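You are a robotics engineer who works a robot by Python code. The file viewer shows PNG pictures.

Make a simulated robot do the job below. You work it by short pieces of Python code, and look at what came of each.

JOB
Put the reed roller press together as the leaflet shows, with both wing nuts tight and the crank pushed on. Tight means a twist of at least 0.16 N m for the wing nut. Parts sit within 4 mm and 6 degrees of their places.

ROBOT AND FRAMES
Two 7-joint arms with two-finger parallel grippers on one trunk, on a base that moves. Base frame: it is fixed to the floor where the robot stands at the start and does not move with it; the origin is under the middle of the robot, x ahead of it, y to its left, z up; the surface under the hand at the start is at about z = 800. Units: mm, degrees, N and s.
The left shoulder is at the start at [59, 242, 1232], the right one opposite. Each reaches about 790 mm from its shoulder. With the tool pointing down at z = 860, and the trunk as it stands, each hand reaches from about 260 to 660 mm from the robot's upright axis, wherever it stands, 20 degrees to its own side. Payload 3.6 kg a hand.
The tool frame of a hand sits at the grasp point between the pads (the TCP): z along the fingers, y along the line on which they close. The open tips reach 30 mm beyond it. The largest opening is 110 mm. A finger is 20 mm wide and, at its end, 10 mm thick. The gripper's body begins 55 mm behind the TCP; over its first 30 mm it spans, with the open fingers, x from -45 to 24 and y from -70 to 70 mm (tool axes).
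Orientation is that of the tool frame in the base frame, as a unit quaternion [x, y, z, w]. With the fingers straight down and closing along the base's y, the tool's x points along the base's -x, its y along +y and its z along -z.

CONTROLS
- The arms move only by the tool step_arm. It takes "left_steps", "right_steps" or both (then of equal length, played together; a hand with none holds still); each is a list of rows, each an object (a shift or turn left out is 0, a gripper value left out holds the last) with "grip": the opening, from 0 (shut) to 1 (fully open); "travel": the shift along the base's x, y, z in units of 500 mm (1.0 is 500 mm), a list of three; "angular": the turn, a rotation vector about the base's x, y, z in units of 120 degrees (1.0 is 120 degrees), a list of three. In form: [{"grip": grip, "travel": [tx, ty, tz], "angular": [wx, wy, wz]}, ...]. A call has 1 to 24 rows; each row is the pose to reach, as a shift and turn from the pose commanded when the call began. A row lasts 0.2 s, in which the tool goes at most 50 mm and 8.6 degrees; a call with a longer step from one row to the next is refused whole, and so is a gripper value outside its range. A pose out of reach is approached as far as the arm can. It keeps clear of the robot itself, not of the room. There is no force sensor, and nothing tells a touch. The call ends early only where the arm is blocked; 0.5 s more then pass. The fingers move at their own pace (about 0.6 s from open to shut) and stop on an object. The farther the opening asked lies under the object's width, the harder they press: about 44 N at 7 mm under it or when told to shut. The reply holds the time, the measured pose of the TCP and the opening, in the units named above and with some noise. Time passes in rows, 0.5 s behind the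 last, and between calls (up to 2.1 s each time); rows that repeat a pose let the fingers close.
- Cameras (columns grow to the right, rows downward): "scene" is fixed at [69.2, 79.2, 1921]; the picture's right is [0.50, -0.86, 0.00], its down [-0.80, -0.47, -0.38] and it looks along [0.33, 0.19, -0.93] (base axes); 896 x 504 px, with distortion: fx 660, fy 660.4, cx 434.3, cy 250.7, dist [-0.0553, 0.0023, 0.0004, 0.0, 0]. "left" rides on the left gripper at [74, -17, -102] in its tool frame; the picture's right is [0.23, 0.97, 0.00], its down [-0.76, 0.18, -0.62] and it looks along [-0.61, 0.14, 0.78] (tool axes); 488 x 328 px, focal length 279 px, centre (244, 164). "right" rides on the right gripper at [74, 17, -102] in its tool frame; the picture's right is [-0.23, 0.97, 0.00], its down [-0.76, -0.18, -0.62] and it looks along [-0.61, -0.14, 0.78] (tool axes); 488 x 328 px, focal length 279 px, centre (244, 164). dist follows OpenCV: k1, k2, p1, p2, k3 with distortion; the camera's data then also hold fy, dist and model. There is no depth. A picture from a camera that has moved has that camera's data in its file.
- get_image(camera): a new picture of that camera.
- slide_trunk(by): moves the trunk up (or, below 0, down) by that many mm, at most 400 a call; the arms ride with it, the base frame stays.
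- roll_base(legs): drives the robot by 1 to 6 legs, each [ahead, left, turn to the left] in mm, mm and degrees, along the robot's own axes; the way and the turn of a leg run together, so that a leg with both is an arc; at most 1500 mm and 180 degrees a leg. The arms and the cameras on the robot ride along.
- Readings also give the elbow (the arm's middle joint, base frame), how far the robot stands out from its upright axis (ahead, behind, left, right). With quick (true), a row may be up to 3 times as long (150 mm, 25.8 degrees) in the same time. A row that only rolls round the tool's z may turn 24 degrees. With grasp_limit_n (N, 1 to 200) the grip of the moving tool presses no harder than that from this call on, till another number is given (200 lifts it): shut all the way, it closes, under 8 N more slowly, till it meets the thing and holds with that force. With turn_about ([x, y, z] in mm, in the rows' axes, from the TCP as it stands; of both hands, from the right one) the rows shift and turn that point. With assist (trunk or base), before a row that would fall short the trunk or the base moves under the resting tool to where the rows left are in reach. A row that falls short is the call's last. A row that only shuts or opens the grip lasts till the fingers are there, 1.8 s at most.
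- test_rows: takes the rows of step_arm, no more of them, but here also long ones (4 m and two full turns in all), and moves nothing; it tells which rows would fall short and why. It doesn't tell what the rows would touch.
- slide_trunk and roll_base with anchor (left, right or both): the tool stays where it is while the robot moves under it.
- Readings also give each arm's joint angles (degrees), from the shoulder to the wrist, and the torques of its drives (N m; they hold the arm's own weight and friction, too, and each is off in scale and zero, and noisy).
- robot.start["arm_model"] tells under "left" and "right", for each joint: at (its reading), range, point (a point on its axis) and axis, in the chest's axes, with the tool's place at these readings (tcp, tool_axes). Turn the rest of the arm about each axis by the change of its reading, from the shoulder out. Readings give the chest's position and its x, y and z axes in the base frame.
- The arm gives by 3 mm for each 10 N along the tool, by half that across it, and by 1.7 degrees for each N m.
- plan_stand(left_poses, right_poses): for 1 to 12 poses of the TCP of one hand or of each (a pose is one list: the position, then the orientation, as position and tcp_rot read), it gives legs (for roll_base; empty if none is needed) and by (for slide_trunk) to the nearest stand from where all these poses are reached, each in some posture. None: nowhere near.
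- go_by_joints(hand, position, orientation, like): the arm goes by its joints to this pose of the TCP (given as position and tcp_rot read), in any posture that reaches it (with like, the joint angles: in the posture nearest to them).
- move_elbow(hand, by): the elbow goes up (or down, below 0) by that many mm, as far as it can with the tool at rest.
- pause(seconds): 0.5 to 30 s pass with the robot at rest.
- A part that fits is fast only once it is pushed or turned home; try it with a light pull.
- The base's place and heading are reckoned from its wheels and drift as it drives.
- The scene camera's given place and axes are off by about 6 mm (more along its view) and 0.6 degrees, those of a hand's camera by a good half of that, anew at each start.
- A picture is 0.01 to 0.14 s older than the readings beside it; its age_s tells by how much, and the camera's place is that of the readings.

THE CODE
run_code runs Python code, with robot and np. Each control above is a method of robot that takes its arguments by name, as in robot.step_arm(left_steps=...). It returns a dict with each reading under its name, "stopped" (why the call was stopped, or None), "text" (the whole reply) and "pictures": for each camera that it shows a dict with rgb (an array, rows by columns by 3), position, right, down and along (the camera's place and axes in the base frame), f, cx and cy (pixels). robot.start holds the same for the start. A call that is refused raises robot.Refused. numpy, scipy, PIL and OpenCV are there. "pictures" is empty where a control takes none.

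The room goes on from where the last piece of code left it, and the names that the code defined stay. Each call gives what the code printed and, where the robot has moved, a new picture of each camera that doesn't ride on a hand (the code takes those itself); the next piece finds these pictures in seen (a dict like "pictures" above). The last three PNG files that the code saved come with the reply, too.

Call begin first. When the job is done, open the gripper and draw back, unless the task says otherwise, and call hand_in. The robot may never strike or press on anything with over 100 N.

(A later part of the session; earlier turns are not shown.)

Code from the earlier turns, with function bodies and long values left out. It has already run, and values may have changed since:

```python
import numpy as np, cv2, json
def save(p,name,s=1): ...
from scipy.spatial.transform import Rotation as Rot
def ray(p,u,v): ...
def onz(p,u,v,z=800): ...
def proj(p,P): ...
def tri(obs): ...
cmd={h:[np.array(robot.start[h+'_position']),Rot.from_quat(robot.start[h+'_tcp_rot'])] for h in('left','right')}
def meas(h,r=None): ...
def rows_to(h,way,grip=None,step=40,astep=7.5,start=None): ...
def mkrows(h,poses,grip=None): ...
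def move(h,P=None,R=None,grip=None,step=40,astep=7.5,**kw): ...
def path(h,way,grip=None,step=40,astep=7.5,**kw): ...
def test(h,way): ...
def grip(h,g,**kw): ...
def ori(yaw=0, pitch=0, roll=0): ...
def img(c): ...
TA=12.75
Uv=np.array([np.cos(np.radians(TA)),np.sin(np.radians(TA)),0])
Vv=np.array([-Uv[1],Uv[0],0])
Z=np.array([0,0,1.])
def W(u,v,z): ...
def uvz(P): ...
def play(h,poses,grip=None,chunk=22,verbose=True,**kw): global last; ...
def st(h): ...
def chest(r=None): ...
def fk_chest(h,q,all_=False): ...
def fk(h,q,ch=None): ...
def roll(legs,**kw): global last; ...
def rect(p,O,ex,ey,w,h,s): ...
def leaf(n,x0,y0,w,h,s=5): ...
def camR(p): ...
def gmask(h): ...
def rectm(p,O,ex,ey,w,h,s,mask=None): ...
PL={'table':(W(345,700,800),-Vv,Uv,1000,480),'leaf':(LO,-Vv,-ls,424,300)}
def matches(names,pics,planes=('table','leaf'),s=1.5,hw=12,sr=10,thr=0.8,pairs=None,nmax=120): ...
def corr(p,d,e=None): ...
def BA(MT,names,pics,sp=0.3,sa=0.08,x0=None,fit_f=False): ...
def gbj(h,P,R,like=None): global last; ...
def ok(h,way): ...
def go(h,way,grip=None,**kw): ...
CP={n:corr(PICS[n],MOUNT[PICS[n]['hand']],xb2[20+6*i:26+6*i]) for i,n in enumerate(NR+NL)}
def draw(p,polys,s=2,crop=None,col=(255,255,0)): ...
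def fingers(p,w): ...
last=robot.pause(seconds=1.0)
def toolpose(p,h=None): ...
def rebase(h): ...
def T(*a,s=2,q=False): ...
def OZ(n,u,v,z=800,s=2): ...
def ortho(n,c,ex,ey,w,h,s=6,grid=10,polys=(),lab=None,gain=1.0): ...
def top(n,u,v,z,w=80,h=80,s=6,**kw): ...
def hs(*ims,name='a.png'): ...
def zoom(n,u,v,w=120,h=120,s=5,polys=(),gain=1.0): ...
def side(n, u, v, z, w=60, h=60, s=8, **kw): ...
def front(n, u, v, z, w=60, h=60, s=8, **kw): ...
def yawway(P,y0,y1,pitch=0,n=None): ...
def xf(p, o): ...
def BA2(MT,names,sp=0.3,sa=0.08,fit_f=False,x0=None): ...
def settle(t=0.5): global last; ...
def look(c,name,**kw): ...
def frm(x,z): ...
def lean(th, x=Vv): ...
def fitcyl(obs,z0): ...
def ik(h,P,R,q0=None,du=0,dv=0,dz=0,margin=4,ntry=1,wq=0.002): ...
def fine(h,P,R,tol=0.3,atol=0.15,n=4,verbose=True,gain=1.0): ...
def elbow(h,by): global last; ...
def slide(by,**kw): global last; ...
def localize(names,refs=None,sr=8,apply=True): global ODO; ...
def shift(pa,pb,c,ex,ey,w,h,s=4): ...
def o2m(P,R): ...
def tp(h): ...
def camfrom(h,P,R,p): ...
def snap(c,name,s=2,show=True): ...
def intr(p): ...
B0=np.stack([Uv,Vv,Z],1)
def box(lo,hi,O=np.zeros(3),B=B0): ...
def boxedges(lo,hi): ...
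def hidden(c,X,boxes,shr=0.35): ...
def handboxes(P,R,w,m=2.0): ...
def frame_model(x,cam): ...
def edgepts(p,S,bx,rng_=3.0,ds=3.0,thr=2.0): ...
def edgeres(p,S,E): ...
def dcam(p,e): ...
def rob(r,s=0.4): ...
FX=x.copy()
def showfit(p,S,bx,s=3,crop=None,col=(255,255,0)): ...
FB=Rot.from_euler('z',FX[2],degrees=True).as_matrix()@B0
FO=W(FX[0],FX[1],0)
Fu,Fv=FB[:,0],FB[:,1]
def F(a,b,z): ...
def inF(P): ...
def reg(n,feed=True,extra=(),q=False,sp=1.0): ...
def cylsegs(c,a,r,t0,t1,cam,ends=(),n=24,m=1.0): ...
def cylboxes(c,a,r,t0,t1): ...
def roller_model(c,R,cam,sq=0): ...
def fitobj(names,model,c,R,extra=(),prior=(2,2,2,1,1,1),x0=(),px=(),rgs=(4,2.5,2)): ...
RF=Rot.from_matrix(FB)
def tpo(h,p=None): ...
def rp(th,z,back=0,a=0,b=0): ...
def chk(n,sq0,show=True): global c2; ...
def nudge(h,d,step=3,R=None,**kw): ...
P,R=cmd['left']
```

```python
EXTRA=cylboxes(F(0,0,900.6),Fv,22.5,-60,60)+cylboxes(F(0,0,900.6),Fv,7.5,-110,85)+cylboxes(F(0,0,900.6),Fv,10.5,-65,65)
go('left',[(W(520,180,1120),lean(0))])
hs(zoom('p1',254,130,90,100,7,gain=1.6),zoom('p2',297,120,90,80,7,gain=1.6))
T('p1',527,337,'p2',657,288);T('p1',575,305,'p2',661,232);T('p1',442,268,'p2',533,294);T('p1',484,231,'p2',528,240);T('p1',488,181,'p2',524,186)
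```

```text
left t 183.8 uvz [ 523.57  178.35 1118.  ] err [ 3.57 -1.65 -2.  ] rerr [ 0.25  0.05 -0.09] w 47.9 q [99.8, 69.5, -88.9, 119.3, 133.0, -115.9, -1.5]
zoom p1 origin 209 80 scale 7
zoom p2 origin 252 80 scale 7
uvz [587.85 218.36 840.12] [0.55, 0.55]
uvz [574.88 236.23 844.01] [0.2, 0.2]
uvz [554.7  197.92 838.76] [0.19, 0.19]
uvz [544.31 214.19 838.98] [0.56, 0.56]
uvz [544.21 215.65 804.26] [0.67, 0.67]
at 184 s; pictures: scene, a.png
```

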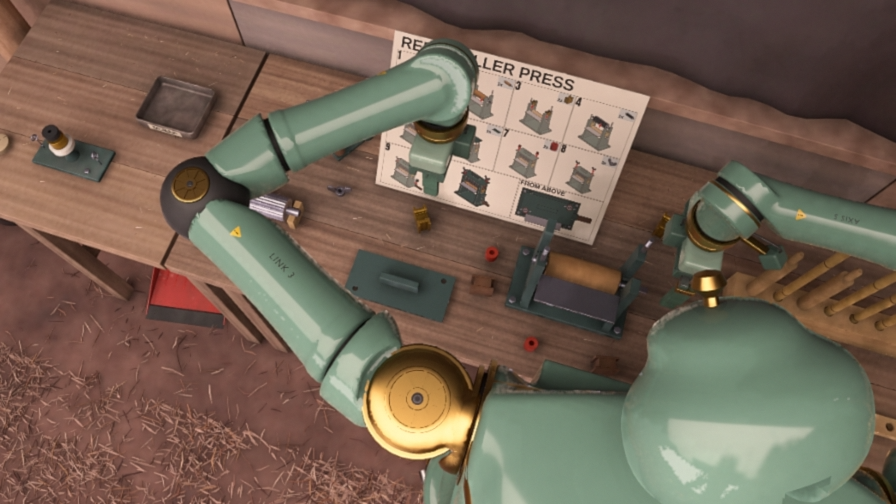

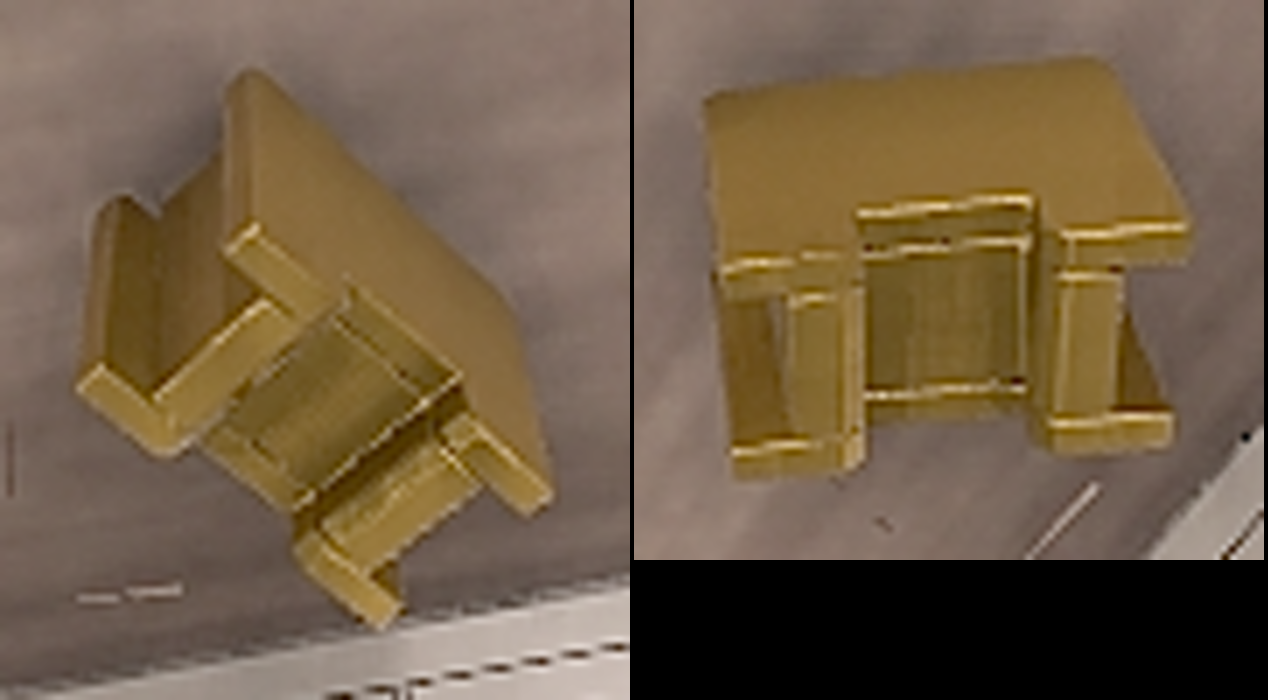

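```python
def block_model(c,R,cam,a=19.5,b=11.6,bi=7.6,aw=14.5,h=39,nw=7.7,nd=10,up=True):
    # c = centre of the bottom face; x = long way, y = thickness
    B=R.as_matrix();S=[];bx=[]
    for s in(1,-1):
        for t in(1,-1):
            S+=[([t*a,s*b,4],[t*a,s*b,h-1.5]),([t*a,s*bi,4],[t*a,s*bi,h-1.5]),([t*aw,s*bi,4],[t*aw,s*bi,h-1.5]),([t*a,s*(bi+.7),h],[t*a,s*(b-.7),h]),([t*(aw+.7),s*bi,h],[t*(a-1),s*bi,h])]
            if up:
                S+=[([t*(nw+2.5),s*b,h],[t*(a-1),s*b,h]),([t*nw,s*b,h-nd+1],[t*nw,s*b,h-3])]
                bx.append(box([min(t*nw,t*a),min(s*bi,s*b),0],[max(t*nw,t*a),max(s*bi,s*b),h],c,B))
            else: S+=[([t*1,s*b,h],[t*(a-1),s*b,h])]
        S+=[([s*aw,-bi+1,h],[s*aw,bi-1,h])]
        if up:
            S+=[([-nw+1,s*b,h-nd],[nw-1,s*b,h-nd]),([-a+3,s*b,0],[a-3,s*b,0])]
            bx+=[box([-a,min(s*bi,s*b),0],[a,max(s*bi,s*b),h-nd],c,B),box([min(s*nw,s*aw),-b,0],[max(s*nw,s*aw),b,h],c,B)]
        else: bx+=[box([-a,min(s*bi,s*b),0],[a,max(s*bi,s*b),h],c,B)]
    bx.append(box([-aw,-b,0],[aw,b,h-nd if up else h],c,B))
    return np.array(S,float)@B.T+c,bx
def yawR(d): return Rot.from_euler('z',TA+d,degrees=True)
c,R,xs=fitobj(['p1','p2','p4','p8','p5'],block_model,W(566,216.5,800.6),yawR(33),prior=(2,2,.2,.05,.05,3),x0=[19.5,11.6,7.6,14.5,39,7.7,10],px=[2]*7)
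BR1=(c,R);BRS=xs;print(uvz(c),R.as_euler('zyx',degrees=True)[0]-TA)
hs(showfit(CP['p1'],*fitobj.m(CP['p1']),6,(209,80,299,180)),showfit(CP['p2'],*fitobj.m(CP['p2']),6,(252,80,342,160)),top('k9',683,-212,840,60,60,8),top('f4',683,-212,840,60,60,8))
```

```text
fit ['p1', 'p2', 'p4', 'p8', 'p5'] F [ 49.51 291.73 800.97] d [ 0.46  0.07  0.37 -0.02 -0.02 -1.64 19.93 11.04  7.64 14.56 37.33  7.91  6.85] sd [0.11 0.07 0.19 0.05 0.05 0.19 0.07 0.06 0.1  0.08 0.25 0.25 0.24] n 486 med 0.27
[566.46 216.56 800.97] 31.362188565234774
at 184 s; pictures: none, as the robot has not moved
```

View /workdir/runs/start0/a.png

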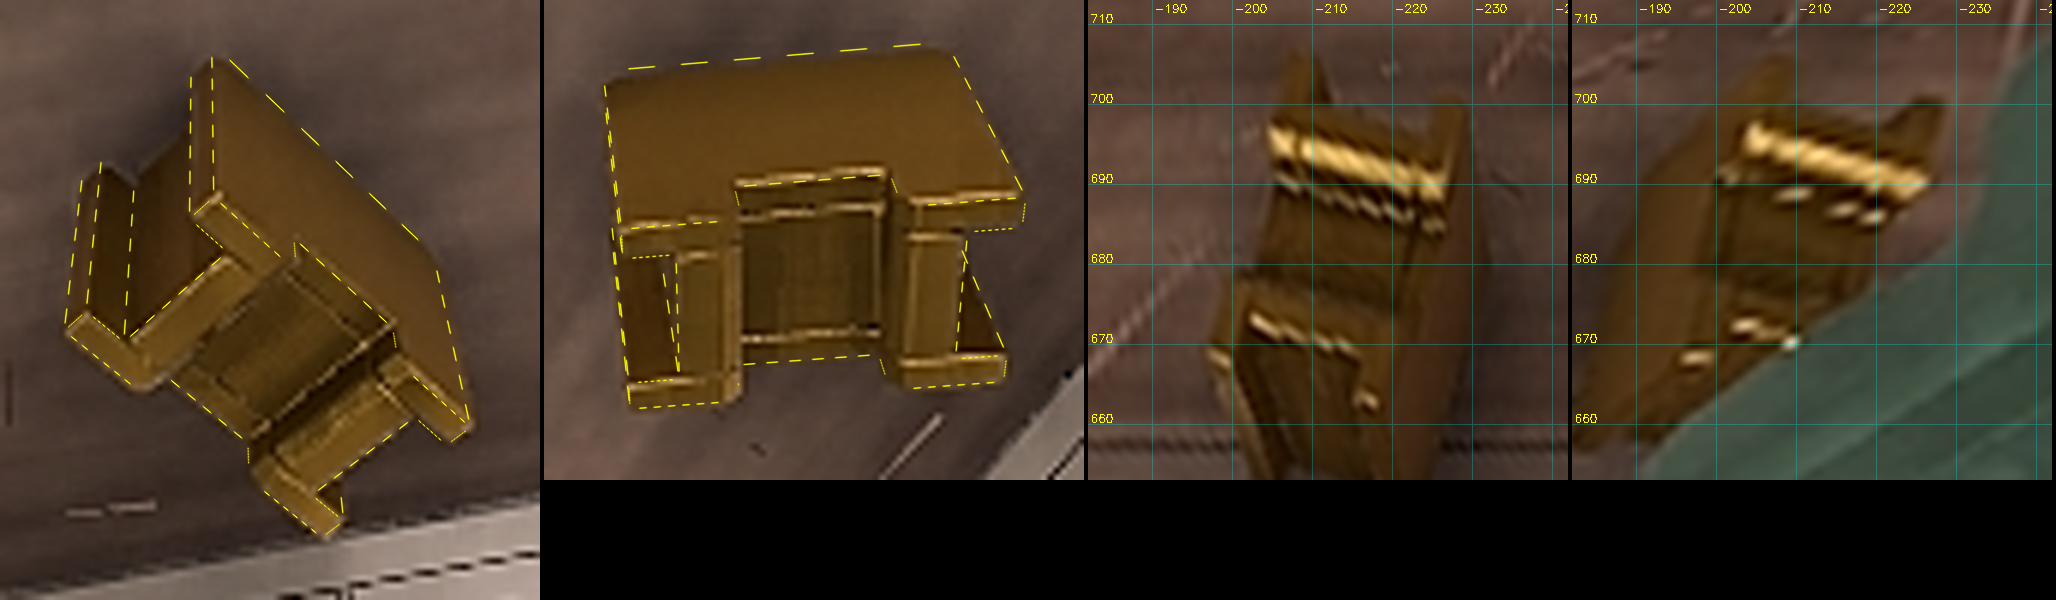

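```python
def brass(c,R,cam): return block_model(c,R,cam,20,11.2,7.65,14.55,37.5,7.9,7)
c,R,_=fitobj(['k9','f8','f4','f3'],brass,W(683.5,-212,800.7),yawR(-16),prior=(2,2,.2,.05,.05,4))
print(uvz(c),R.as_euler('zyx',degrees=True)[0]-TA);BR2=(c,R)
def spin(h,deg,step=20):
    P,R=cmd[h];n=int(np.ceil(abs(deg)/step));return play(h,[(P,R*Rot.from_euler('z',deg*(i+1)/n,degrees=True)) for i in range(n)])
go('right',[(W(520,-200,1100),None)])
spin('right',-254)
print(last["right joints allow a turn about the tool's z of"] if "right joints allow a turn about the tool's z of" in last else '')
yb=R.as_euler('zyx',degrees=True)[0]
go('right',[(W(640,-215,1090),ori(yb,20)),(W(655,-205,900),ori(yb,20))],grip=0.45)
look('right','b1');print(uvz(fk('right',last['right_joint angles'])[2]))
```

```text
fit ['k9', 'f8', 'f4', 'f3'] F [ 170.01 -137.27  800.8 ] d [ 1.52 -0.97  0.1  -0.   -0.    0.22] sd [0.16 0.08 0.18 0.05 0.05 0.29] n 218 med 0.24
[ 685.02 -212.98  800.8 ] -15.778616253309872
right t 184.7 uvz [ 522.55 -199.54 1100.1 ] err [2.55 0.46 0.1 ] rerr [-0.02 -0.03 -0.05] w 110.0 q [99.1, 24.0, -91.2, 111.1, -120.8, 108.0, 142.7]
right t 187.8 uvz [ 520.59 -200.03 1100.9 ] err [ 0.59 -0.03  0.9 ] rerr [0.13 0.   0.31] w 110.0 q [115.8, 21.2, -109.8, 111.2, -100.3, 85.9, -104.7]
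[310.0, -60.0]
STOPPED stopped in row 9 (right hand): the arm was blocked; the commanded pose is now the measured one []
right t 190.0 uvz [ 653.49 -209.9   953.2 ] err [-1.51 -4.9  53.2 ] rerr [-0.29  1.11  0.25] w 49.3 q [99.9, 10.3, -123.6, 86.8, -123.5, 70.2, -99.5]
Traceback (most recent call last):
  File "code57", line 11, in <module>
    go('right',[(W(640,-215,1090),ori(yb,20)),(W(655,-205,900),ori(yb,20))],grip=0.45)
    ~~^^^^^^^^^^^^^^^^^^^^^^^^^^^^^^^^^^^^^^^^^^^^^^^^^^^^^^^^^^^^^^^^^^^^^^^^^^^^^^^^
  File "code20", line 12, in go
    return path(h,way,grip,**kw)
  File "code3", line 50, in path
    return play(h,rows_to(h,way,step=step,astep=astep),grip,**kw)
  File "code7", line 12, in play
    print('STOPPED',last['stopped'],[(k,last[k]) for k in bad]); st(h); sync(h); raise RuntimeError('stopped')
                                                                                 ^^^^^^^^^^^^^^^^^^^^^^^^^^^^^
RuntimeError: stopped
at 190 s; pictures: scene
```

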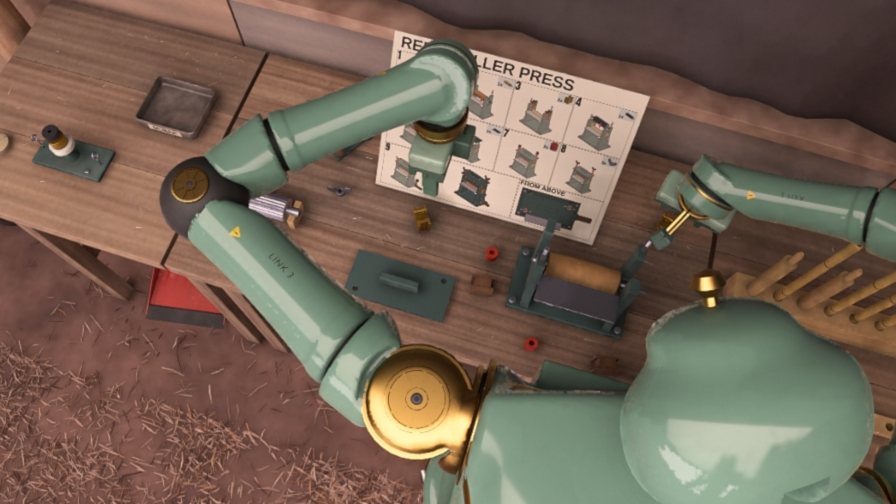

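```python
print(last['text'][:900])
P,R=cmd['right'];print('camera at',uvz(P+R.apply([74,17,-102])),'stud',uvz(F(30,-73,1026)))
go('right',[(P+Z*70,None)],step=15)
go('right',[(W(540,-170,1075),ori(TA,10))])
look('right','b0');reg('b0')
```

```text
t: 190.0
left_position: [470.6, 289.8, 1117.3]
left_tcp_rot: [0.625, 0.781, 0.001, -0.002]
left_gripper_width: 47.9
left_joint angles: [99.9, 69.5, -88.9, 119.4, 133.1, -116.0, -1.4]
left_joint torques: [10.24, 0.35, 6.55, -0.96, -0.04, 0.1, 0.03]
left_elbow: [225.1, 440.2, 1284.7]
right_position: [683.7, -60.5, 953.2]
right_tcp_rot: [0.023, 0.986, -0.009, 0.165]
right_gripper_width: 49.3
right_joint angles: [99.9, 10.3, -123.6, 86.8, -123.5, 70.2, -99.5]
right_joint torques: [16.39, -0.64, 5.95, -1.03, -0.47, -0.03, 0.05]
right_elbow: [572.0, -296.9, 1285.2]
right joints allow a turn about the tool's z of: [300.0, -80.0]
trunk travel left (down, up): [-386.0, 377.0]
robot x, y, heading: [161.5, -111.7, 12.8]
stands out: [549.0, 313.0, 590.0, 345.0]
chest position: [189.8, -105.9, 1272.0]
chest axes: [[0.9715, 0.2225, -0.0821], [-0.2233, 0.9747, -0.0001], [0.08, 0.0185, 0.9966]]
stopped 
camera at [ 558.23 -165.23 1025.32] stud [ 545.3  -148.08 1026.  ]
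right t 191.4 uvz [ 654.64 -209.34 1024.  ] err [1.59 0.45 0.74] rerr [-0.11 -0.26 -0.16] w 49.3 q [108.5, 12.1, -121.0, 91.2, -118.3, 75.3, -103.6]
right t 192.8 uvz [ 541.   -171.01 1074.  ] err [ 1.   -1.01 -1.  ] rerr [ 0.15 -0.29 -0.29] w 49.3 q [115.7, 14.3, -113.8, 110.8, -109.8, 78.8, -108.2]
reg b0 [-0.48  0.09  0.24 -0.    0.    0.  ] sd [0.32 0.25 0.37] n 63 med 0.17 tcp F [  24.18  -95.57 1074.38]
at 193 s; pictures: scene, b0.png
```

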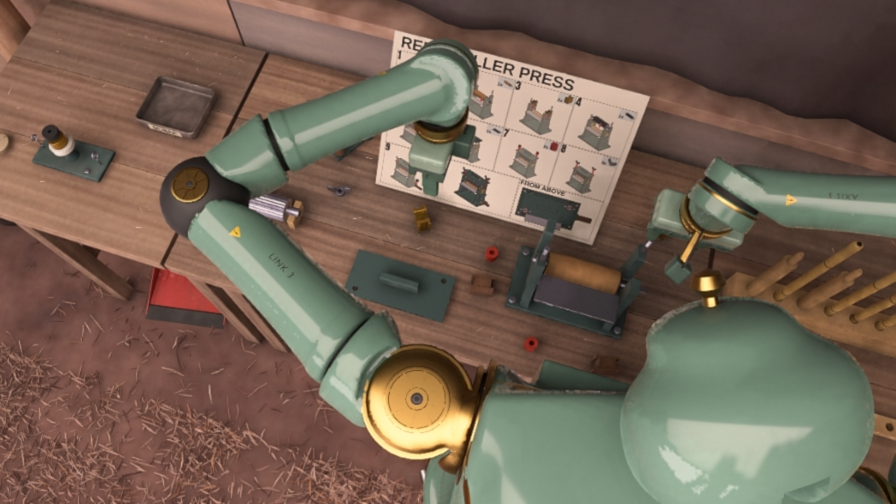

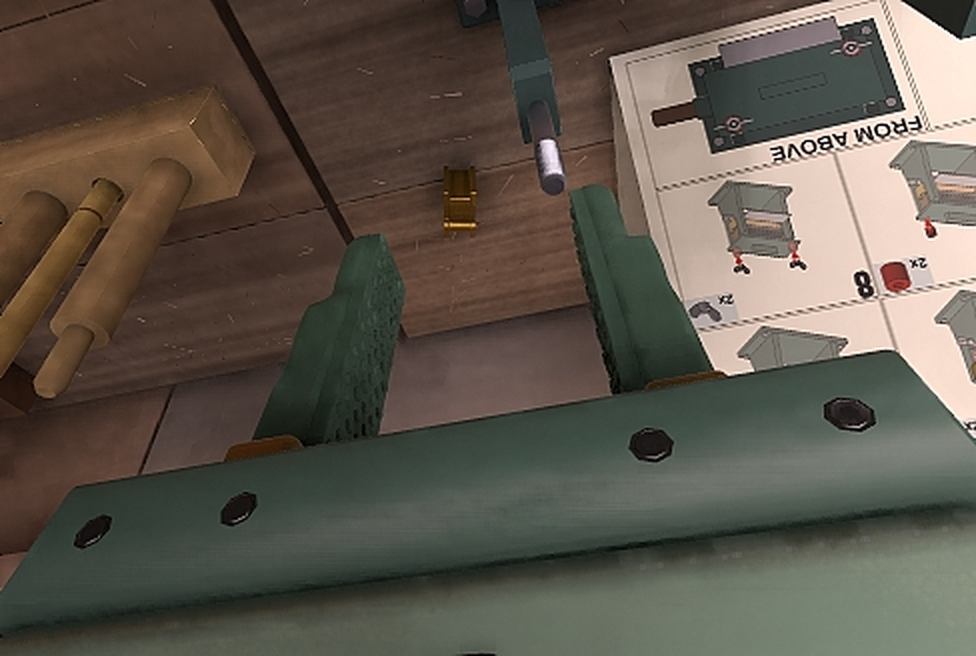

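```python
def boxpts(lo,hi,O=np.zeros(3),B=B0,ds=3):
    g=[np.linspace(lo[i],hi[i],max(2,int(np.ceil((hi[i]-lo[i])/ds))+1)) for i in range(3)];X=np.stack(np.meshgrid(*g,indexing='ij'),-1).reshape(-1,3)
    m=((X==np.array(lo,float))|(X==np.array(hi,float))).any(1);return X[m]@B.T+O
def cylpts(c,a,r,t0,t1,ds=3):
    x=np.cross(a,Z if abs(a[2])<.9 else Uv);x/=np.linalg.norm(x);y=np.cross(a,x);an=np.linspace(0,2*np.pi,max(8,int(6.3*r/ds)),endpoint=False);ring=np.outer(np.cos(an),x)+np.outer(np.sin(an),y)
    ts=np.linspace(t0,t1,max(2,int((t1-t0)/ds)+1));return np.vstack([c+a*t+r*ring for t in ts]+[c+a*t+rr*ring for t in(t0,t1) for rr in np.arange(0,r,ds)])
ENV={}
ENV['cheeks']=np.vstack([boxpts([min(t*15,t*42),s*73-7,908],[max(t*15,t*42),s*73+7,980.5],FO,FB) for s in(1,-1) for t in(1,-1)]+[boxpts([-52,s*73-7,800],[52,s*73+7,893],FO,FB,5) for s in(1,-1)]+[boxpts([min(t*8,t*44),s*73-7,893],[max(t*8,t*44),s*73+7,908],FO,FB) for s in(1,-1) for t in(1,-1)])
ENV['foot']=boxpts([-60,-106,800],[60,106,814],FO,FB,6)
ENV['studR']=cylpts(F(30,-73,0),Z,4,980,1026,2);ENV['studL']=cylpts(F(-30,73,0),Z,4,980,1026,2)
ENV['tray']=boxpts([-75,-66,918],[-29,66,922],FO,FB)
ENV['lower']=np.vstack([cylpts(F(0,0,900.5),Fv,22,-60,60),cylpts(F(0,0,900.5),Fv,7,-110,85)])
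O_,ex,ey,_,_=PL['leaf'];ENV['leaf']=np.vstack([np.array([O_+ex*a+ey*b for a in np.arange(-3,432,6) for b in np.arange(-12,302,6)])]+[np.array([W(u,v,z) for u in np.arange(620,790,8) for z in np.arange(800,1070,8) if z-800<(u-619)*1.75]) for v in(-97,333)])
ENV['rack']=np.vstack([boxpts([568,-720,800],[626,-340,845],ds=8),boxpts([570,-380,845],[615,-343,1032],ds=8),boxpts([575,-720,845],[615,-385,1130],ds=10)])
ENV['gauge']=boxpts([395,-700,800],[480,-345,830],ds=10)
ENV['wall']=boxpts([840,-700,800],[850,1100,1300],ds=25)
ENV['plate']=np.vstack([boxpts([375,125,800],[475,325,808],ds=6),boxpts([418,190,808],[434,260,832],ds=4)])
ENV['ribbed']=cylpts(W(508,515,829),Vv,23,-86,86,4);ENV['cradle']=np.vstack([boxpts([u-23,v-6,800],[u+23,v+6,832],ds=5) for u in(423,508) for v in(441,589)])
T('p3',590,372,'p9',589,137);T('f7',683,50,'p9',389,271);T('p3',421,380,'p9',488,145);T('k9',703,68,'f2',222,148)
T('p7',487,82,'p6',416,360);T('p7',538,316,'q6',541,271);T('p7',406,292,'q6',305,186);T('p7',512,289,'q6',374,160)
def hand_prims(h,P,R,w):
    sg=1 if h=='right' else -1;B=R.as_matrix();bx={'body':[([-45,-70,-85],[24,70,-55])],'back':[([-48,-62,-135],[36,62,-85])],'fing':[]}
    for s in(1,-1):
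        for z0,z1,t,hw in((10,30,11,10),(-15,10,19,11),(-55,-15,28,13)):
            y=sorted([s*w/2,s*(w/2+t)]);bx['fing'].append(([-hw,y[0],z0],[hw,y[1],z1]))
    cam=np.array([80,18.5*sg,-110.]);sp={'cam':[(cam,30)]+[(cam+(np.array([30,7*sg,-145])-cam)*t,14) for t in(.4,.7,1)],'wrist':[(np.array([0,0,-150.]),50),(np.array([0,0,-190.]),55)]}
    return bx,sp
def clearance(h,P,R,w,skip=(),q=None):
    bx,sp=hand_prims(h,P,R,w);B=R.as_matrix();out={}
    def upd(k,d,n):
        if k not in out or d<out[k][0]: out[k]=(round(float(d),1),n)
    if q is not None:
        pts=fk(h,q)[2];sp['arm']=[((pts[3]+(pts[5]-pts[3])*t-P)@B,62-12*t) for t in np.linspace(0,1,8)]+[((pts[1]+(pts[3]-pts[1])*t-P)@B,65) for t in np.linspace(0.3,1,5)]
    for k,L in bx.items():
        for lo,hi in L: upd(k,(P[2]+np.minimum(B[2]*lo,B[2]*hi).sum())-800.6,'table')
    for k,L in sp.items():
        for c,r in L:
            X=P+B@c
            if X@Uv>341-r: upd(k,X[2]-r-800.6,'table')
    for n,X in ENV.items():
        if n in skip: continue
        Y=(X-P)@B;Yn=Y[np.einsum('ij,ij->i',Y,Y)<300**2]
        for k,L in sp.items():
            YY=Y if k=='arm' else Yn
            if len(YY):
                for c,r in L: upd(k,np.sqrt(((YY-c)**2).sum(1).min())-r,n)
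        if not len(Yn): continue
        for k,L in bx.items():
            for lo,hi in L:
                d=np.maximum(np.array(lo)-Yn,Yn-np.array(hi));upd(k,(np.linalg.norm(np.maximum(d,0),axis=1)+np.minimum(d.max(1),0)).min(),n)
    return out
def clear_path(h,way,w=None,skip=(),ds=12,arm=True):
    ws=[last[h+'_gripper_width']]+([] if w is None else [w]);poses=rows_to(h,way,step=ds,astep=5);best={};q=np.array(last[h+'_joint angles'])
    for i,(P,R) in enumerate(poses):
        qq=None
        if arm and (i%4==3 or i==len(poses)-1): qq=q=ik(h,P,R,q,margin=0.5,wq=0.01)[0][1]
        for ww in (ws if i<10 else ws[-1:]):
            for k,v in clearance(h,P,R,ww,skip,qq).items():
                if k not in best or v[0]<best[k][0]: best[k]=v+(i,)
    return best
def go(h,way,grip=None,skip=(),mn=6,mnf=4,**kw):
    if not isinstance(way,list): way=[way]
    cl=clear_path(h,way,None if grip is None else grip*110,skip)
    bad={k:v for k,v in cl.items() if v[0]<(mnf if k=='fing' else mn)}
    if bad: print('CLEARANCE',cl);raise RuntimeError('too close')
    m=min(cl.items(),key=lambda t:t[1][0])
    if m[1][0]<20: print('  closest',m)
    if not ok(h,way): raise RuntimeError('not reachable')
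    return path(h,way,grip,**kw)
print(clearance('right',W(653.5,-209.9,953.2),ori(yb,20),49))
for pit in(0,10,20):
    R=ori(yb,pit);P=BR2[0]+Z*18.5-R.apply([0,0,30]);print(pit,uvz(P),clearance('right',P,R,40),clearance('right',P+Z*70,R,40)['cam'],ik('right',P,R)[0][:2])
```

```text
uvz [540.72  78.4  820.9 ] [0.1, 0.1]
uvz [400.73 -31.29 817.63] [0.68, 0.68]
uvz [473.69  74.57 829.33] [0.47, 0.47]
uvz [ 398.21 -157.65  838.25] [0.85, 0.85]
uvz [579.98 381.16 812.8 ] [0.08, 0.08]
uvz [746.25 489.97 812.61] [0.23, 0.23]
uvz [715.74 378.19 821.13] [0.16, 0.16]
uvz [658.86 412.17 866.13] [0.7, 0.7]
{'body': (63.2, 'leaf'), 'back': (49.1, 'studR'), 'fing': (70.1, 'leaf'), 'cam': (-19.3, 'studR'), 'wrist': (49.1, 'studR')}
0 [ 685.02 -212.98  849.3 ] {'body': (40.1, 'leaf'), 'back': (48.5, 'leaf'), 'fing': (18.7, 'table'), 'cam': (28.7, 'cheeks'), 'wrist': (69.8, 'leaf')} (38.5, 'studR') (np.float64(0.0009195849607921344), array([  77.13,    1.72, -109.92,   42.28, -108.11,   74.76, -141.98]))
10 [ 680.01 -211.56  848.85] {'body': (36.2, 'leaf'), 'back': (47.9, 'leaf'), 'fing': (17.0, 'table'), 'cam': (5.7, 'cheeks'), 'wrist': (57.9, 'studR')} (15.4, 'studR') (np.float64(0.002704775426367092), array([  80.29,    5.5 , -115.66,   57.62, -117.73,   66.74, -121.43]))
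20 [ 675.15 -210.19  847.49] {'body': (33.9, 'leaf'), 'back': (47.6, 'leaf'), 'fing': (15.3, 'table'), 'cam': (-14.2, 'cheeks'), 'wrist': (21.7, 'studR')} (-9.5, 'cheeks') (np.float64(0.00032355976117175357), array([  83.4 ,    5.36, -123.29,   67.12, -129.19,   62.42, -101.76]))
at 193 s; pictures: none, as the robot has not moved
```

```python
ENV['red1']=cylpts(W(540.7,78.4,0),Z,11.5,800,821);ENV['red2']=cylpts(W(400.7,-31.3,0),Z,11.5,800,821)
ENV['brown1']=cylpts(W(473.7,74.6,0),Z,23,800,840);ENV['brown2']=cylpts(W(398.2,-157.6,0),Z,23,800,840)
ENV['brass1']=boxpts([-20,-11.3,0],[20,11.3,37.5],BR1[0],BR1[1].as_matrix());ENV['brass2']=boxpts([-20,-11.3,0],[20,11.3,37.5],BR2[0],BR2[1].as_matrix())
ENV['nut1']=cylpts(W(580,381,0),Z,23,800,824);ENV['nut2']=cylpts(W(746,490,0),Z,23,800,824)
ENV['crank']=np.vstack([cylpts(W(715.7,378.2,0),Z,13,800,821),cylpts(W(658.9,412.2,0),Z,11,800,867)])
Rg=ori(yb,0);Pg=BR2[0]+Z*(18.5+30)-Rg.apply([5,0,0])
go('right',[(Pg+Z*230-Uv*60,Rg),(Pg+Z*140,Rg),(Pg+Z*40,Rg)],grip=0.42,step=25)
look('right','b1',show=False)
c,R,_=fitobj(['b1'],brass,*BR2,prior=(2,2,.3,.05,.05,2));print(uvz(c),R.as_euler('zyx',degrees=True)[0]-TA)
save(showfit(CP['b1'],*fitobj.m(CP['b1']),4,(140,40,350,220)),'a.png')
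```

```text
closest ('arm', (14.3, 'rack', 27))
right t 197.3 uvz [ 692.93 -214.11  890.8 ] err [3.1  0.23 1.5 ] rerr [0.03 0.11 0.05] w 46.0 q [85.5, 2.7, -118.4, 47.9, -97.5, 73.9, -140.5]
fit ['b1'] F [ 171.15 -137.19  800.97] d [ 1.14  0.08  0.16  0.   -0.   -0.46] sd [0.13 0.09 0.27 0.05 0.05 0.26] n 116 med 0.28
[ 686.15 -212.91  800.97] -16.237242309055453
at 198 s; pictures: scene, a.png
```

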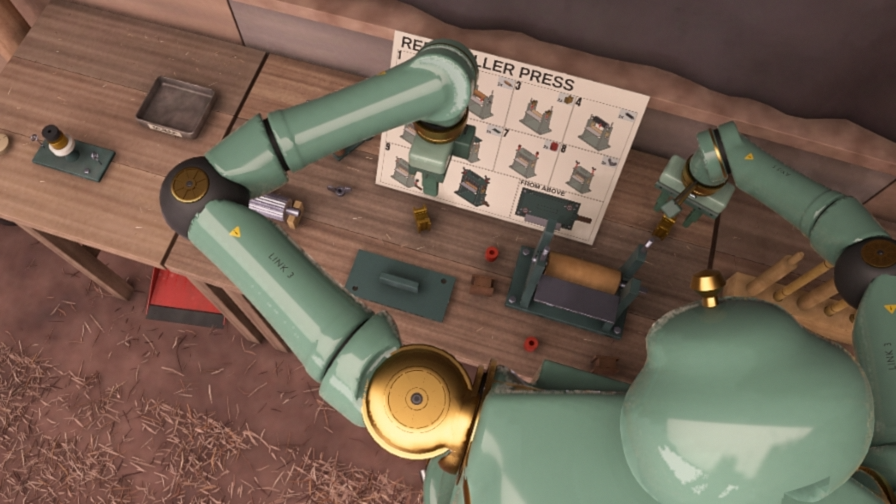

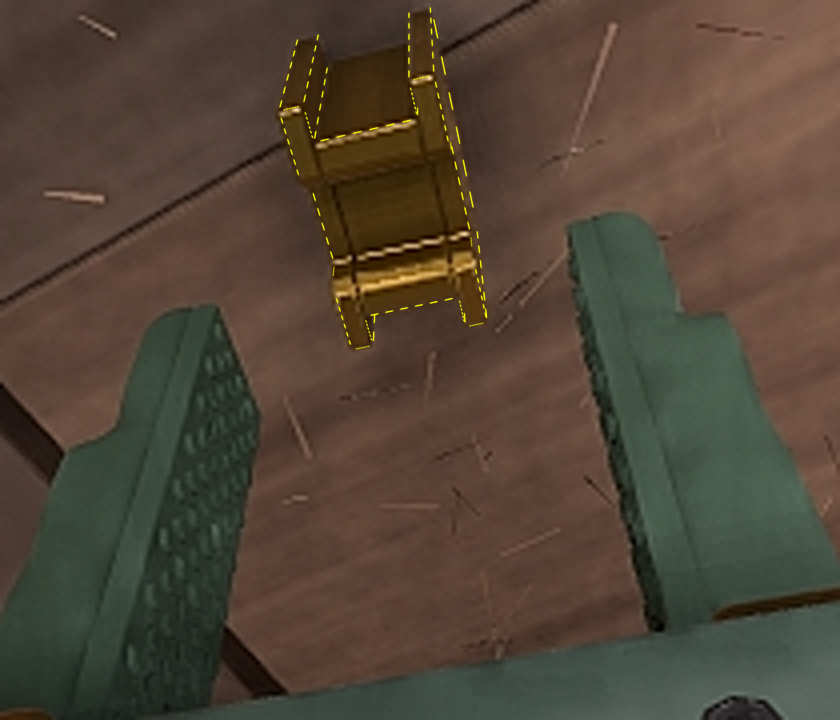

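```python
def now(h,skip=()):
    P,R=tp(h);print(clearance(h,P,R,last[h+'_gripper_width'],skip,last[h+'_joint angles']),uvz(last[h+'_elbow']))
rebase('right');now('right')
yb=R.as_euler('zyx',degrees=True)[0];Rg=ori(yb,0);Pg=c+Z*(19+30)-Rg.apply([5,0,0]);BR2=(c,R)
go('right',[(Pg+Z*22,Rg),(Pg,Rg)],step=10)
fine('right',Pg,Rg,tol=0.7,atol=0.4,n=2);now('right')
grip('right',0.0)
look('right','b2',show=False)
del ENV['brass2']
P,R_=cmd['right'];go('right',[(P+Z*40,None)],step=10)
look('right','b3',show=False)
def inhand(n,model,t,Rr,**kw):
    p=CP[n];c=p['tcp']+p['R'].apply(t);c,R,xs=fitobj([n],model,c,p['R']*Rr,**kw)
    t2=p['R'].inv().apply(c-p['tcp']);R2=p['R'].inv()*R;print('in hand',t2,np.degrees((R2*Rr.inv()).as_rotvec()));return t2,R2
FLIP=Rot.from_euler('y',180,degrees=True)
for n in('b2','b3'): HT,HR=inhand(n,brass,[5,0,49],FLIP,prior=(1.5,1.5,1.5,.7,1.5,.7))
hs(draw(CP['b3'],[],4,(170,60,320,220)),showfit(CP['b3'],*fitobj.m(CP['b3']),4,(170,60,320,220)))
```

```text
{'body': (41.4, 'leaf'), 'back': (53.6, 'leaf'), 'fing': (24.4, 'brass2'), 'cam': (38.3, 'cheeks'), 'wrist': (75.5, 'leaf'), 'arm': (16.1, 'rack')} [ 490.29 -377.   1207.1 ]
  closest ('fing', (11.3, 'brass2', 2))
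right t 199.1 uvz [ 690.89 -215.9   849.7 ] err [-0.07 -1.6  -0.27] rerr [ 0.05 -0.25 -0.06] w 46.0 q [79.6, -0.2, -118.3, 39.7, -97.4, 70.9, -142.4]
fine right [(1.11, 0.27), (1.13, 0.32), (1.19, 0.66)] at [ 691.04 -214.56  848.8 ] err [ 0.08 -0.25 -1.16] [-0.44 -0.34  0.35]
{'body': (41.0, 'leaf'), 'back': (47.7, 'leaf'), 'fing': (11.6, 'brass2'), 'cam': (34.1, 'cheeks'), 'wrist': (68.9, 'leaf'), 'arm': (20.2, 'rack')} [ 476.9  -355.52 1173.9 ]
right t 201.3 uvz [ 692.17 -214.76  847.5 ] err [ 1.13 -0.2  -1.3 ] rerr [-0.01 -0.02 -0.07] w 22.4 q [79.3, -1.1, -118.5, 38.1, -97.4, 71.4, -143.6]
  closest ('arm', (16.0, 'rack', 3))
right t 203.0 uvz [ 692.09 -215.56  887.4 ] err [ 1.05 -1.   -1.4 ] rerr [-0.01 -0.02 -0.07] w 22.4 q [85.5, 2.8, -118.7, 48.5, -98.1, 73.3, -139.2]
fit ['b2'] F [ 171.26 -136.94  801.32] d [-0.53  0.59  1.61  0.26 -0.02 -0.18] sd [0.3  0.2  0.4  0.27 0.37 0.29] n 107 med 0.17
in hand [ 5.66  0.42 47.38] [-0.25  0.05  0.18]
fit ['b3'] F [ 170.59 -137.83  840.16] d [-0.25  0.49  0.91  0.13  0.03 -0.27] sd [0.32 0.19 0.4  0.24 0.37 0.28] n 101 med 0.19
in hand [ 5.36  0.4  48.08] [-0.12  0.06  0.27]
at 203 s; pictures: scene, a.png
```

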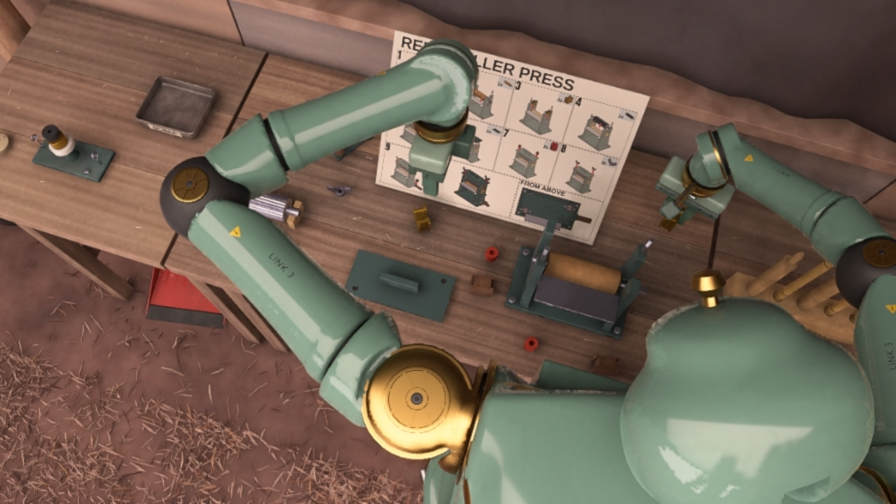

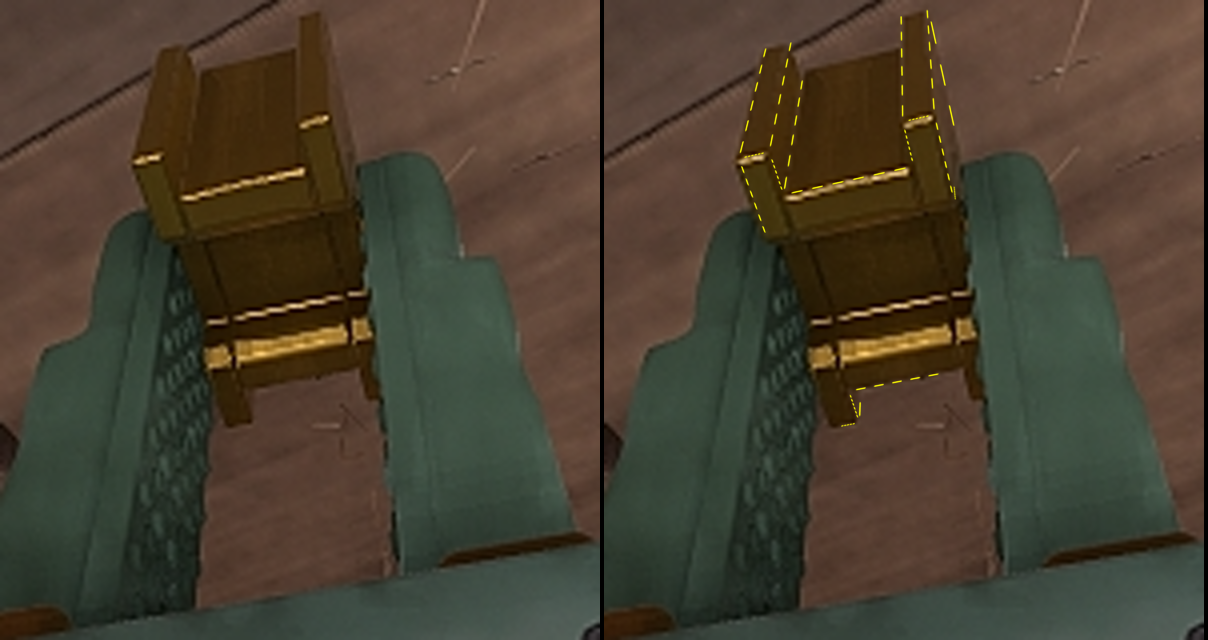

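```python
HT=np.array([5.5,0.4,47.7]);HR=FLIP
def place(c,Ro,t=None,Rh=None):
    R=Ro*(HR if Rh is None else Rh).inv();return c-R.apply(HT if t is None else t),R
def fR(d): return Rot.from_euler('z',TA+FX[2]+d,degrees=True)
P,R_=cmd['right']
go('right',[(P+Z*100,None),(W(630,-200,1110),None),(W(540,-160,1110),None)],step=30)
spin('right',164)
rebase('right')
go('right',[place(F(0,-73,1050),fR(180)),place(F(0,-73,990),fR(180))],step=15)
def held(n,model,extra=(),**kw):
    p=look('right',n,show=False);c=p['tcp']+p['R'].apply(HT);Ro=p['R']*HR;bx=model(c,Ro,p['position'])[1]
    p=reg(n,extra=list(bx)+list(extra),**kw);c=p['tcp']+p['R'].apply(HT);Ro=p['R']*HR
    print('held at F',inF(c),'rot',(RF.inv()*Ro).as_euler('zyx',degrees=True));return inF(c),Ro
held('b4',brass);now('right')
p=CP['b4'];save(showfit(p,*frame_model(FX,p['position']),3,(90,0,400,220)),'a.png')
```

```text
right t 206.4 uvz [ 541.5  -159.75 1110.3 ] err [1.5  0.25 0.3 ] rerr [-0.12  0.01  0.04] w 22.4 q [116.4, 13.0, -109.5, 101.3, -97.0, 86.9, -107.4]
right t 208.9 uvz [ 543.38 -159.15 1110.5 ] err [3.38 0.85 0.5 ] rerr [-0.18 -0.05 -0.12] w 22.4 q [110.6, 14.5, -102.7, 101.1, -105.5, 95.2, 54.9]
right t 210.6 uvz [ 510.28 -148.17 1037.1 ] err [ 0.48 -0.65 -0.6 ] rerr [ 0.24  0.09 -0.2 ] w 22.4 q [102.2, 12.9, -106.0, 106.3, -112.7, 88.2, 66.8]
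reg b4 [-1.29  0.42  0.23 -0.   -0.02 -0.07] sd [0.21 0.18 0.27] n 193 med 0.17 tcp F [  -7.3   -73.34 1037.19]
held at F [ -1.71 -73.59 989.5 ] rot [179.79  -0.11   0.21]
{'body': (66.9, 'studR'), 'back': (96.2, 'studR'), 'fing': (24.5, 'studR'), 'cam': (98.6, 'studR'), 'wrist': (114.6, 'studR'), 'arm': (116.1, 'rack')} [ 488.73 -428.73 1303.8 ]
at 211 s; pictures: scene, a.png
```

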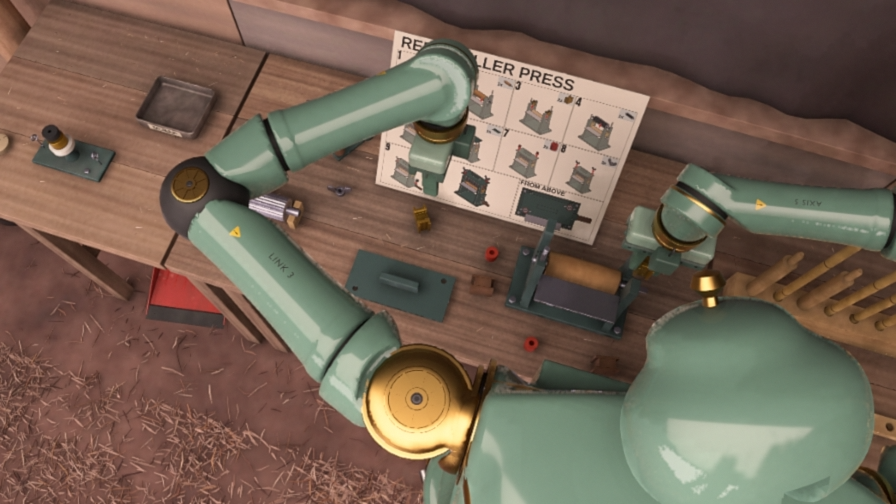

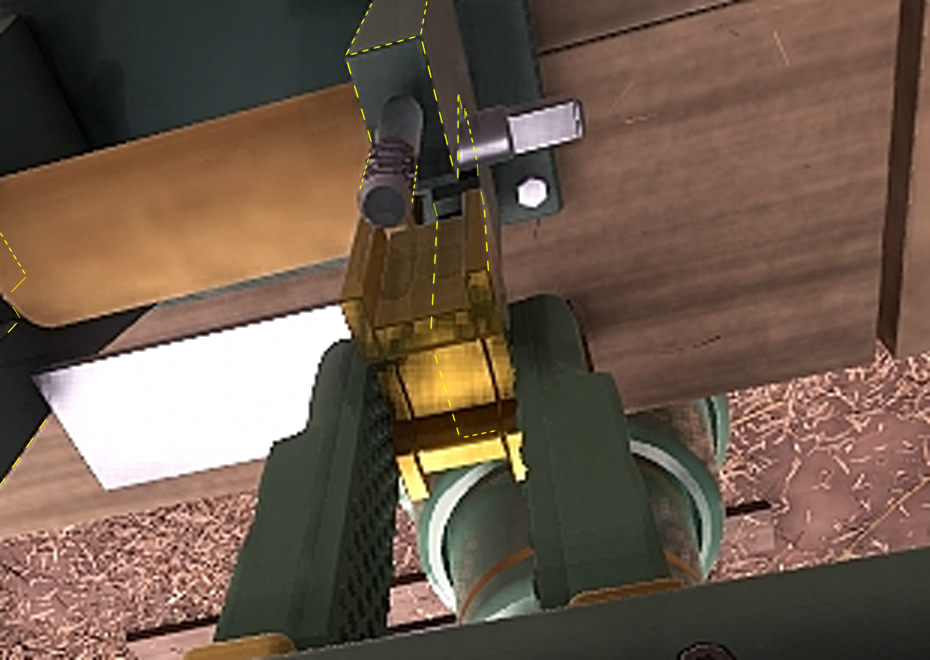

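```python
def creep(n,model,tgt,Rt,extra=(),step=3,**kw):
    rebase('right');P,R=place(F(*tgt),Rt);path('right',[(P,R)],step=step,verbose=False);return held(n,model,extra,q=True,**kw)
creep('b5',brass,(0,-73,985),fR(180))
creep('b5',brass,(0,-73,982),fR(180))
p=CP['b5'];save(draw(p,[],4,(150,20,330,180)),'a.png')
```

```text
held at F [ -0.62 -72.38 985.57] rot [179.76  -0.15  -0.32]
held at F [  0.45 -73.03 982.8 ] rot [-179.71    0.02    0.17]
at 214 s; pictures: scene, a.png
```

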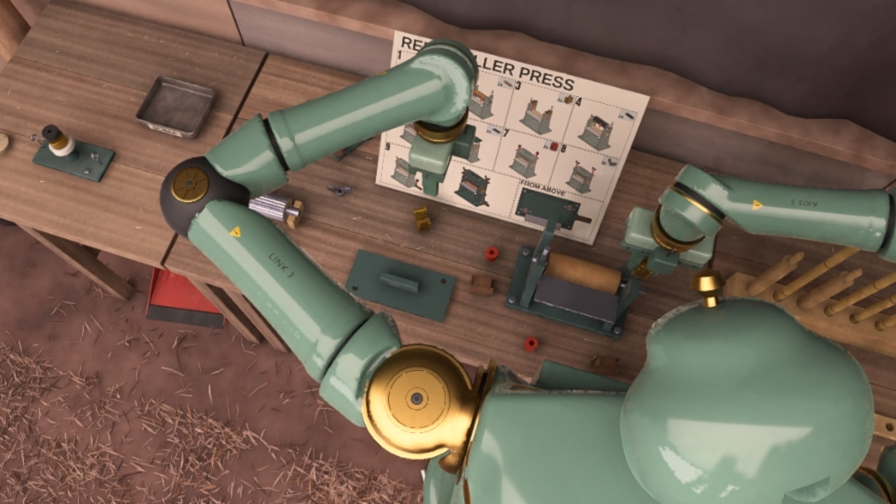

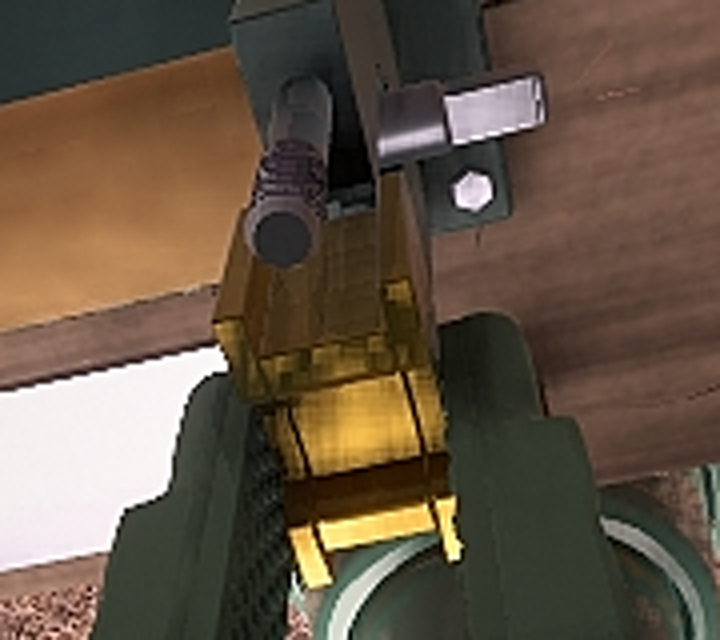

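```python
c,_=creep('b5',brass,(0,-73,977),fR(180))
assert c[2]<978.5
c,_=creep('b5',brass,(0,-73,970),fR(180))
assert c[2]<971.5
inhand('b5',brass,HT,HR,prior=(1.5,1.5,1.5,.7,1.5,.7))
p=CP['b5'];save(draw(p,[],4,(150,20,330,180)),'a.png')
print(clear_path('right',[place(F(0,-73,908.2),fR(180))]))
```

```text
held at F [ -0.83 -72.44 975.94] rot [179.77   0.1    0.13]
held at F [ -0.26 -73.07 970.29] rot [179.78  -0.27  -0.26]
fit ['b5'] F [  0.78 -73.16 970.43] d [ 1.04 -0.08  0.14 -0.57 -1.85 -0.21] sd [0.4  0.15 0.43 0.24 0.5  0.31] n 91 med 0.26
in hand [ 6.54  0.48 47.56] [-0.56  1.86  0.22]
{'body': (7.5, 'studR', 5), 'back': (14.9, 'studR', 5), 'fing': (3.5, 'lower', 5), 'cam': (29.5, 'studR', 5), 'wrist': (35.9, 'studR', 5), 'arm': (69.6, 'rack', 5)}
at 216 s; pictures: scene, a.png
```

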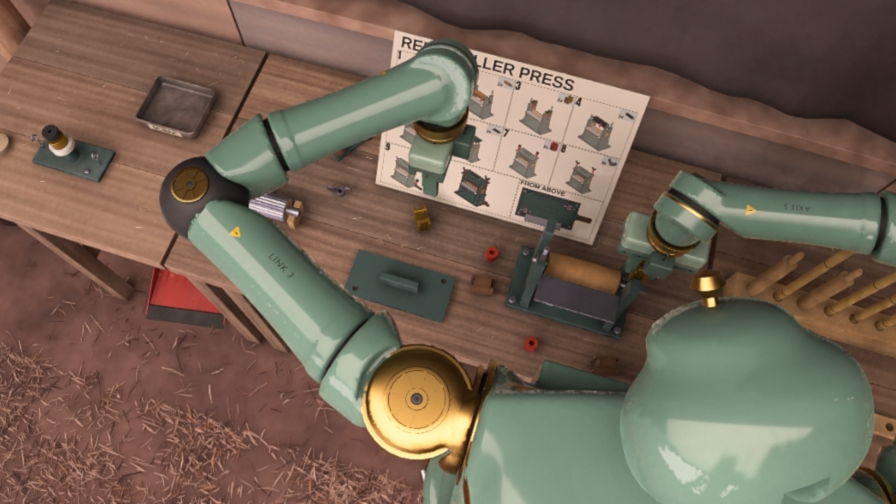

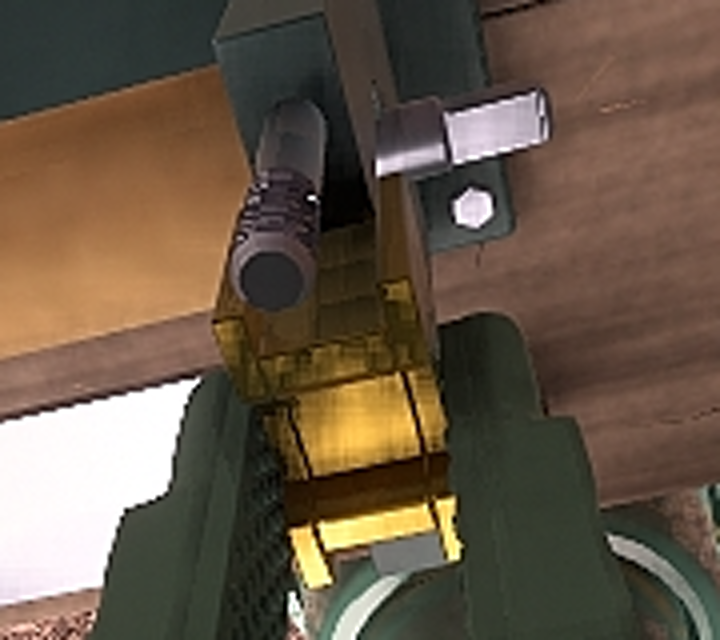

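```python
for z in(950,930,916):
    c,_=creep('b5',brass,(0,-73,z),fR(180),step=5)
    assert c[2]<z+2
print(last['right_joint torques'])
c,_=creep('b6',brass,(0,-73,910.5),fR(180),step=2);print(last['right_joint torques'])
c,_=creep('b6',brass,(0,-73,908),fR(180),step=2);print(last['right_joint torques'])
p=CP['b6'];save(draw(p,[],3,(120,20,380,240)),'a.png')
```

```text
held at F [ -0.28 -73.28 949.81] rot [179.85   0.08  -0.22]
held at F [ -0.29 -73.08 929.85] rot [179.98   0.26   0.42]
held at F [ -0.36 -73.1  915.7 ] rot [-179.99    0.21   -0.36]
[16.57, 0.16, 7.88, -1.27, -1.01, -0.43, 0.0]
held at F [ -0.38 -72.94 910.65] rot [179.99  -0.07  -0.15]
[15.66, 0.56, 8.17, -1.84, -1.0, -0.51, -0.03]
held at F [ -0.38 -73.38 908.99] rot [-179.98   -0.02   -0.1 ]
[16.1, 1.3, 7.98, -1.89, -1.05, -0.33, -0.04]
at 224 s; pictures: scene, a.png
```

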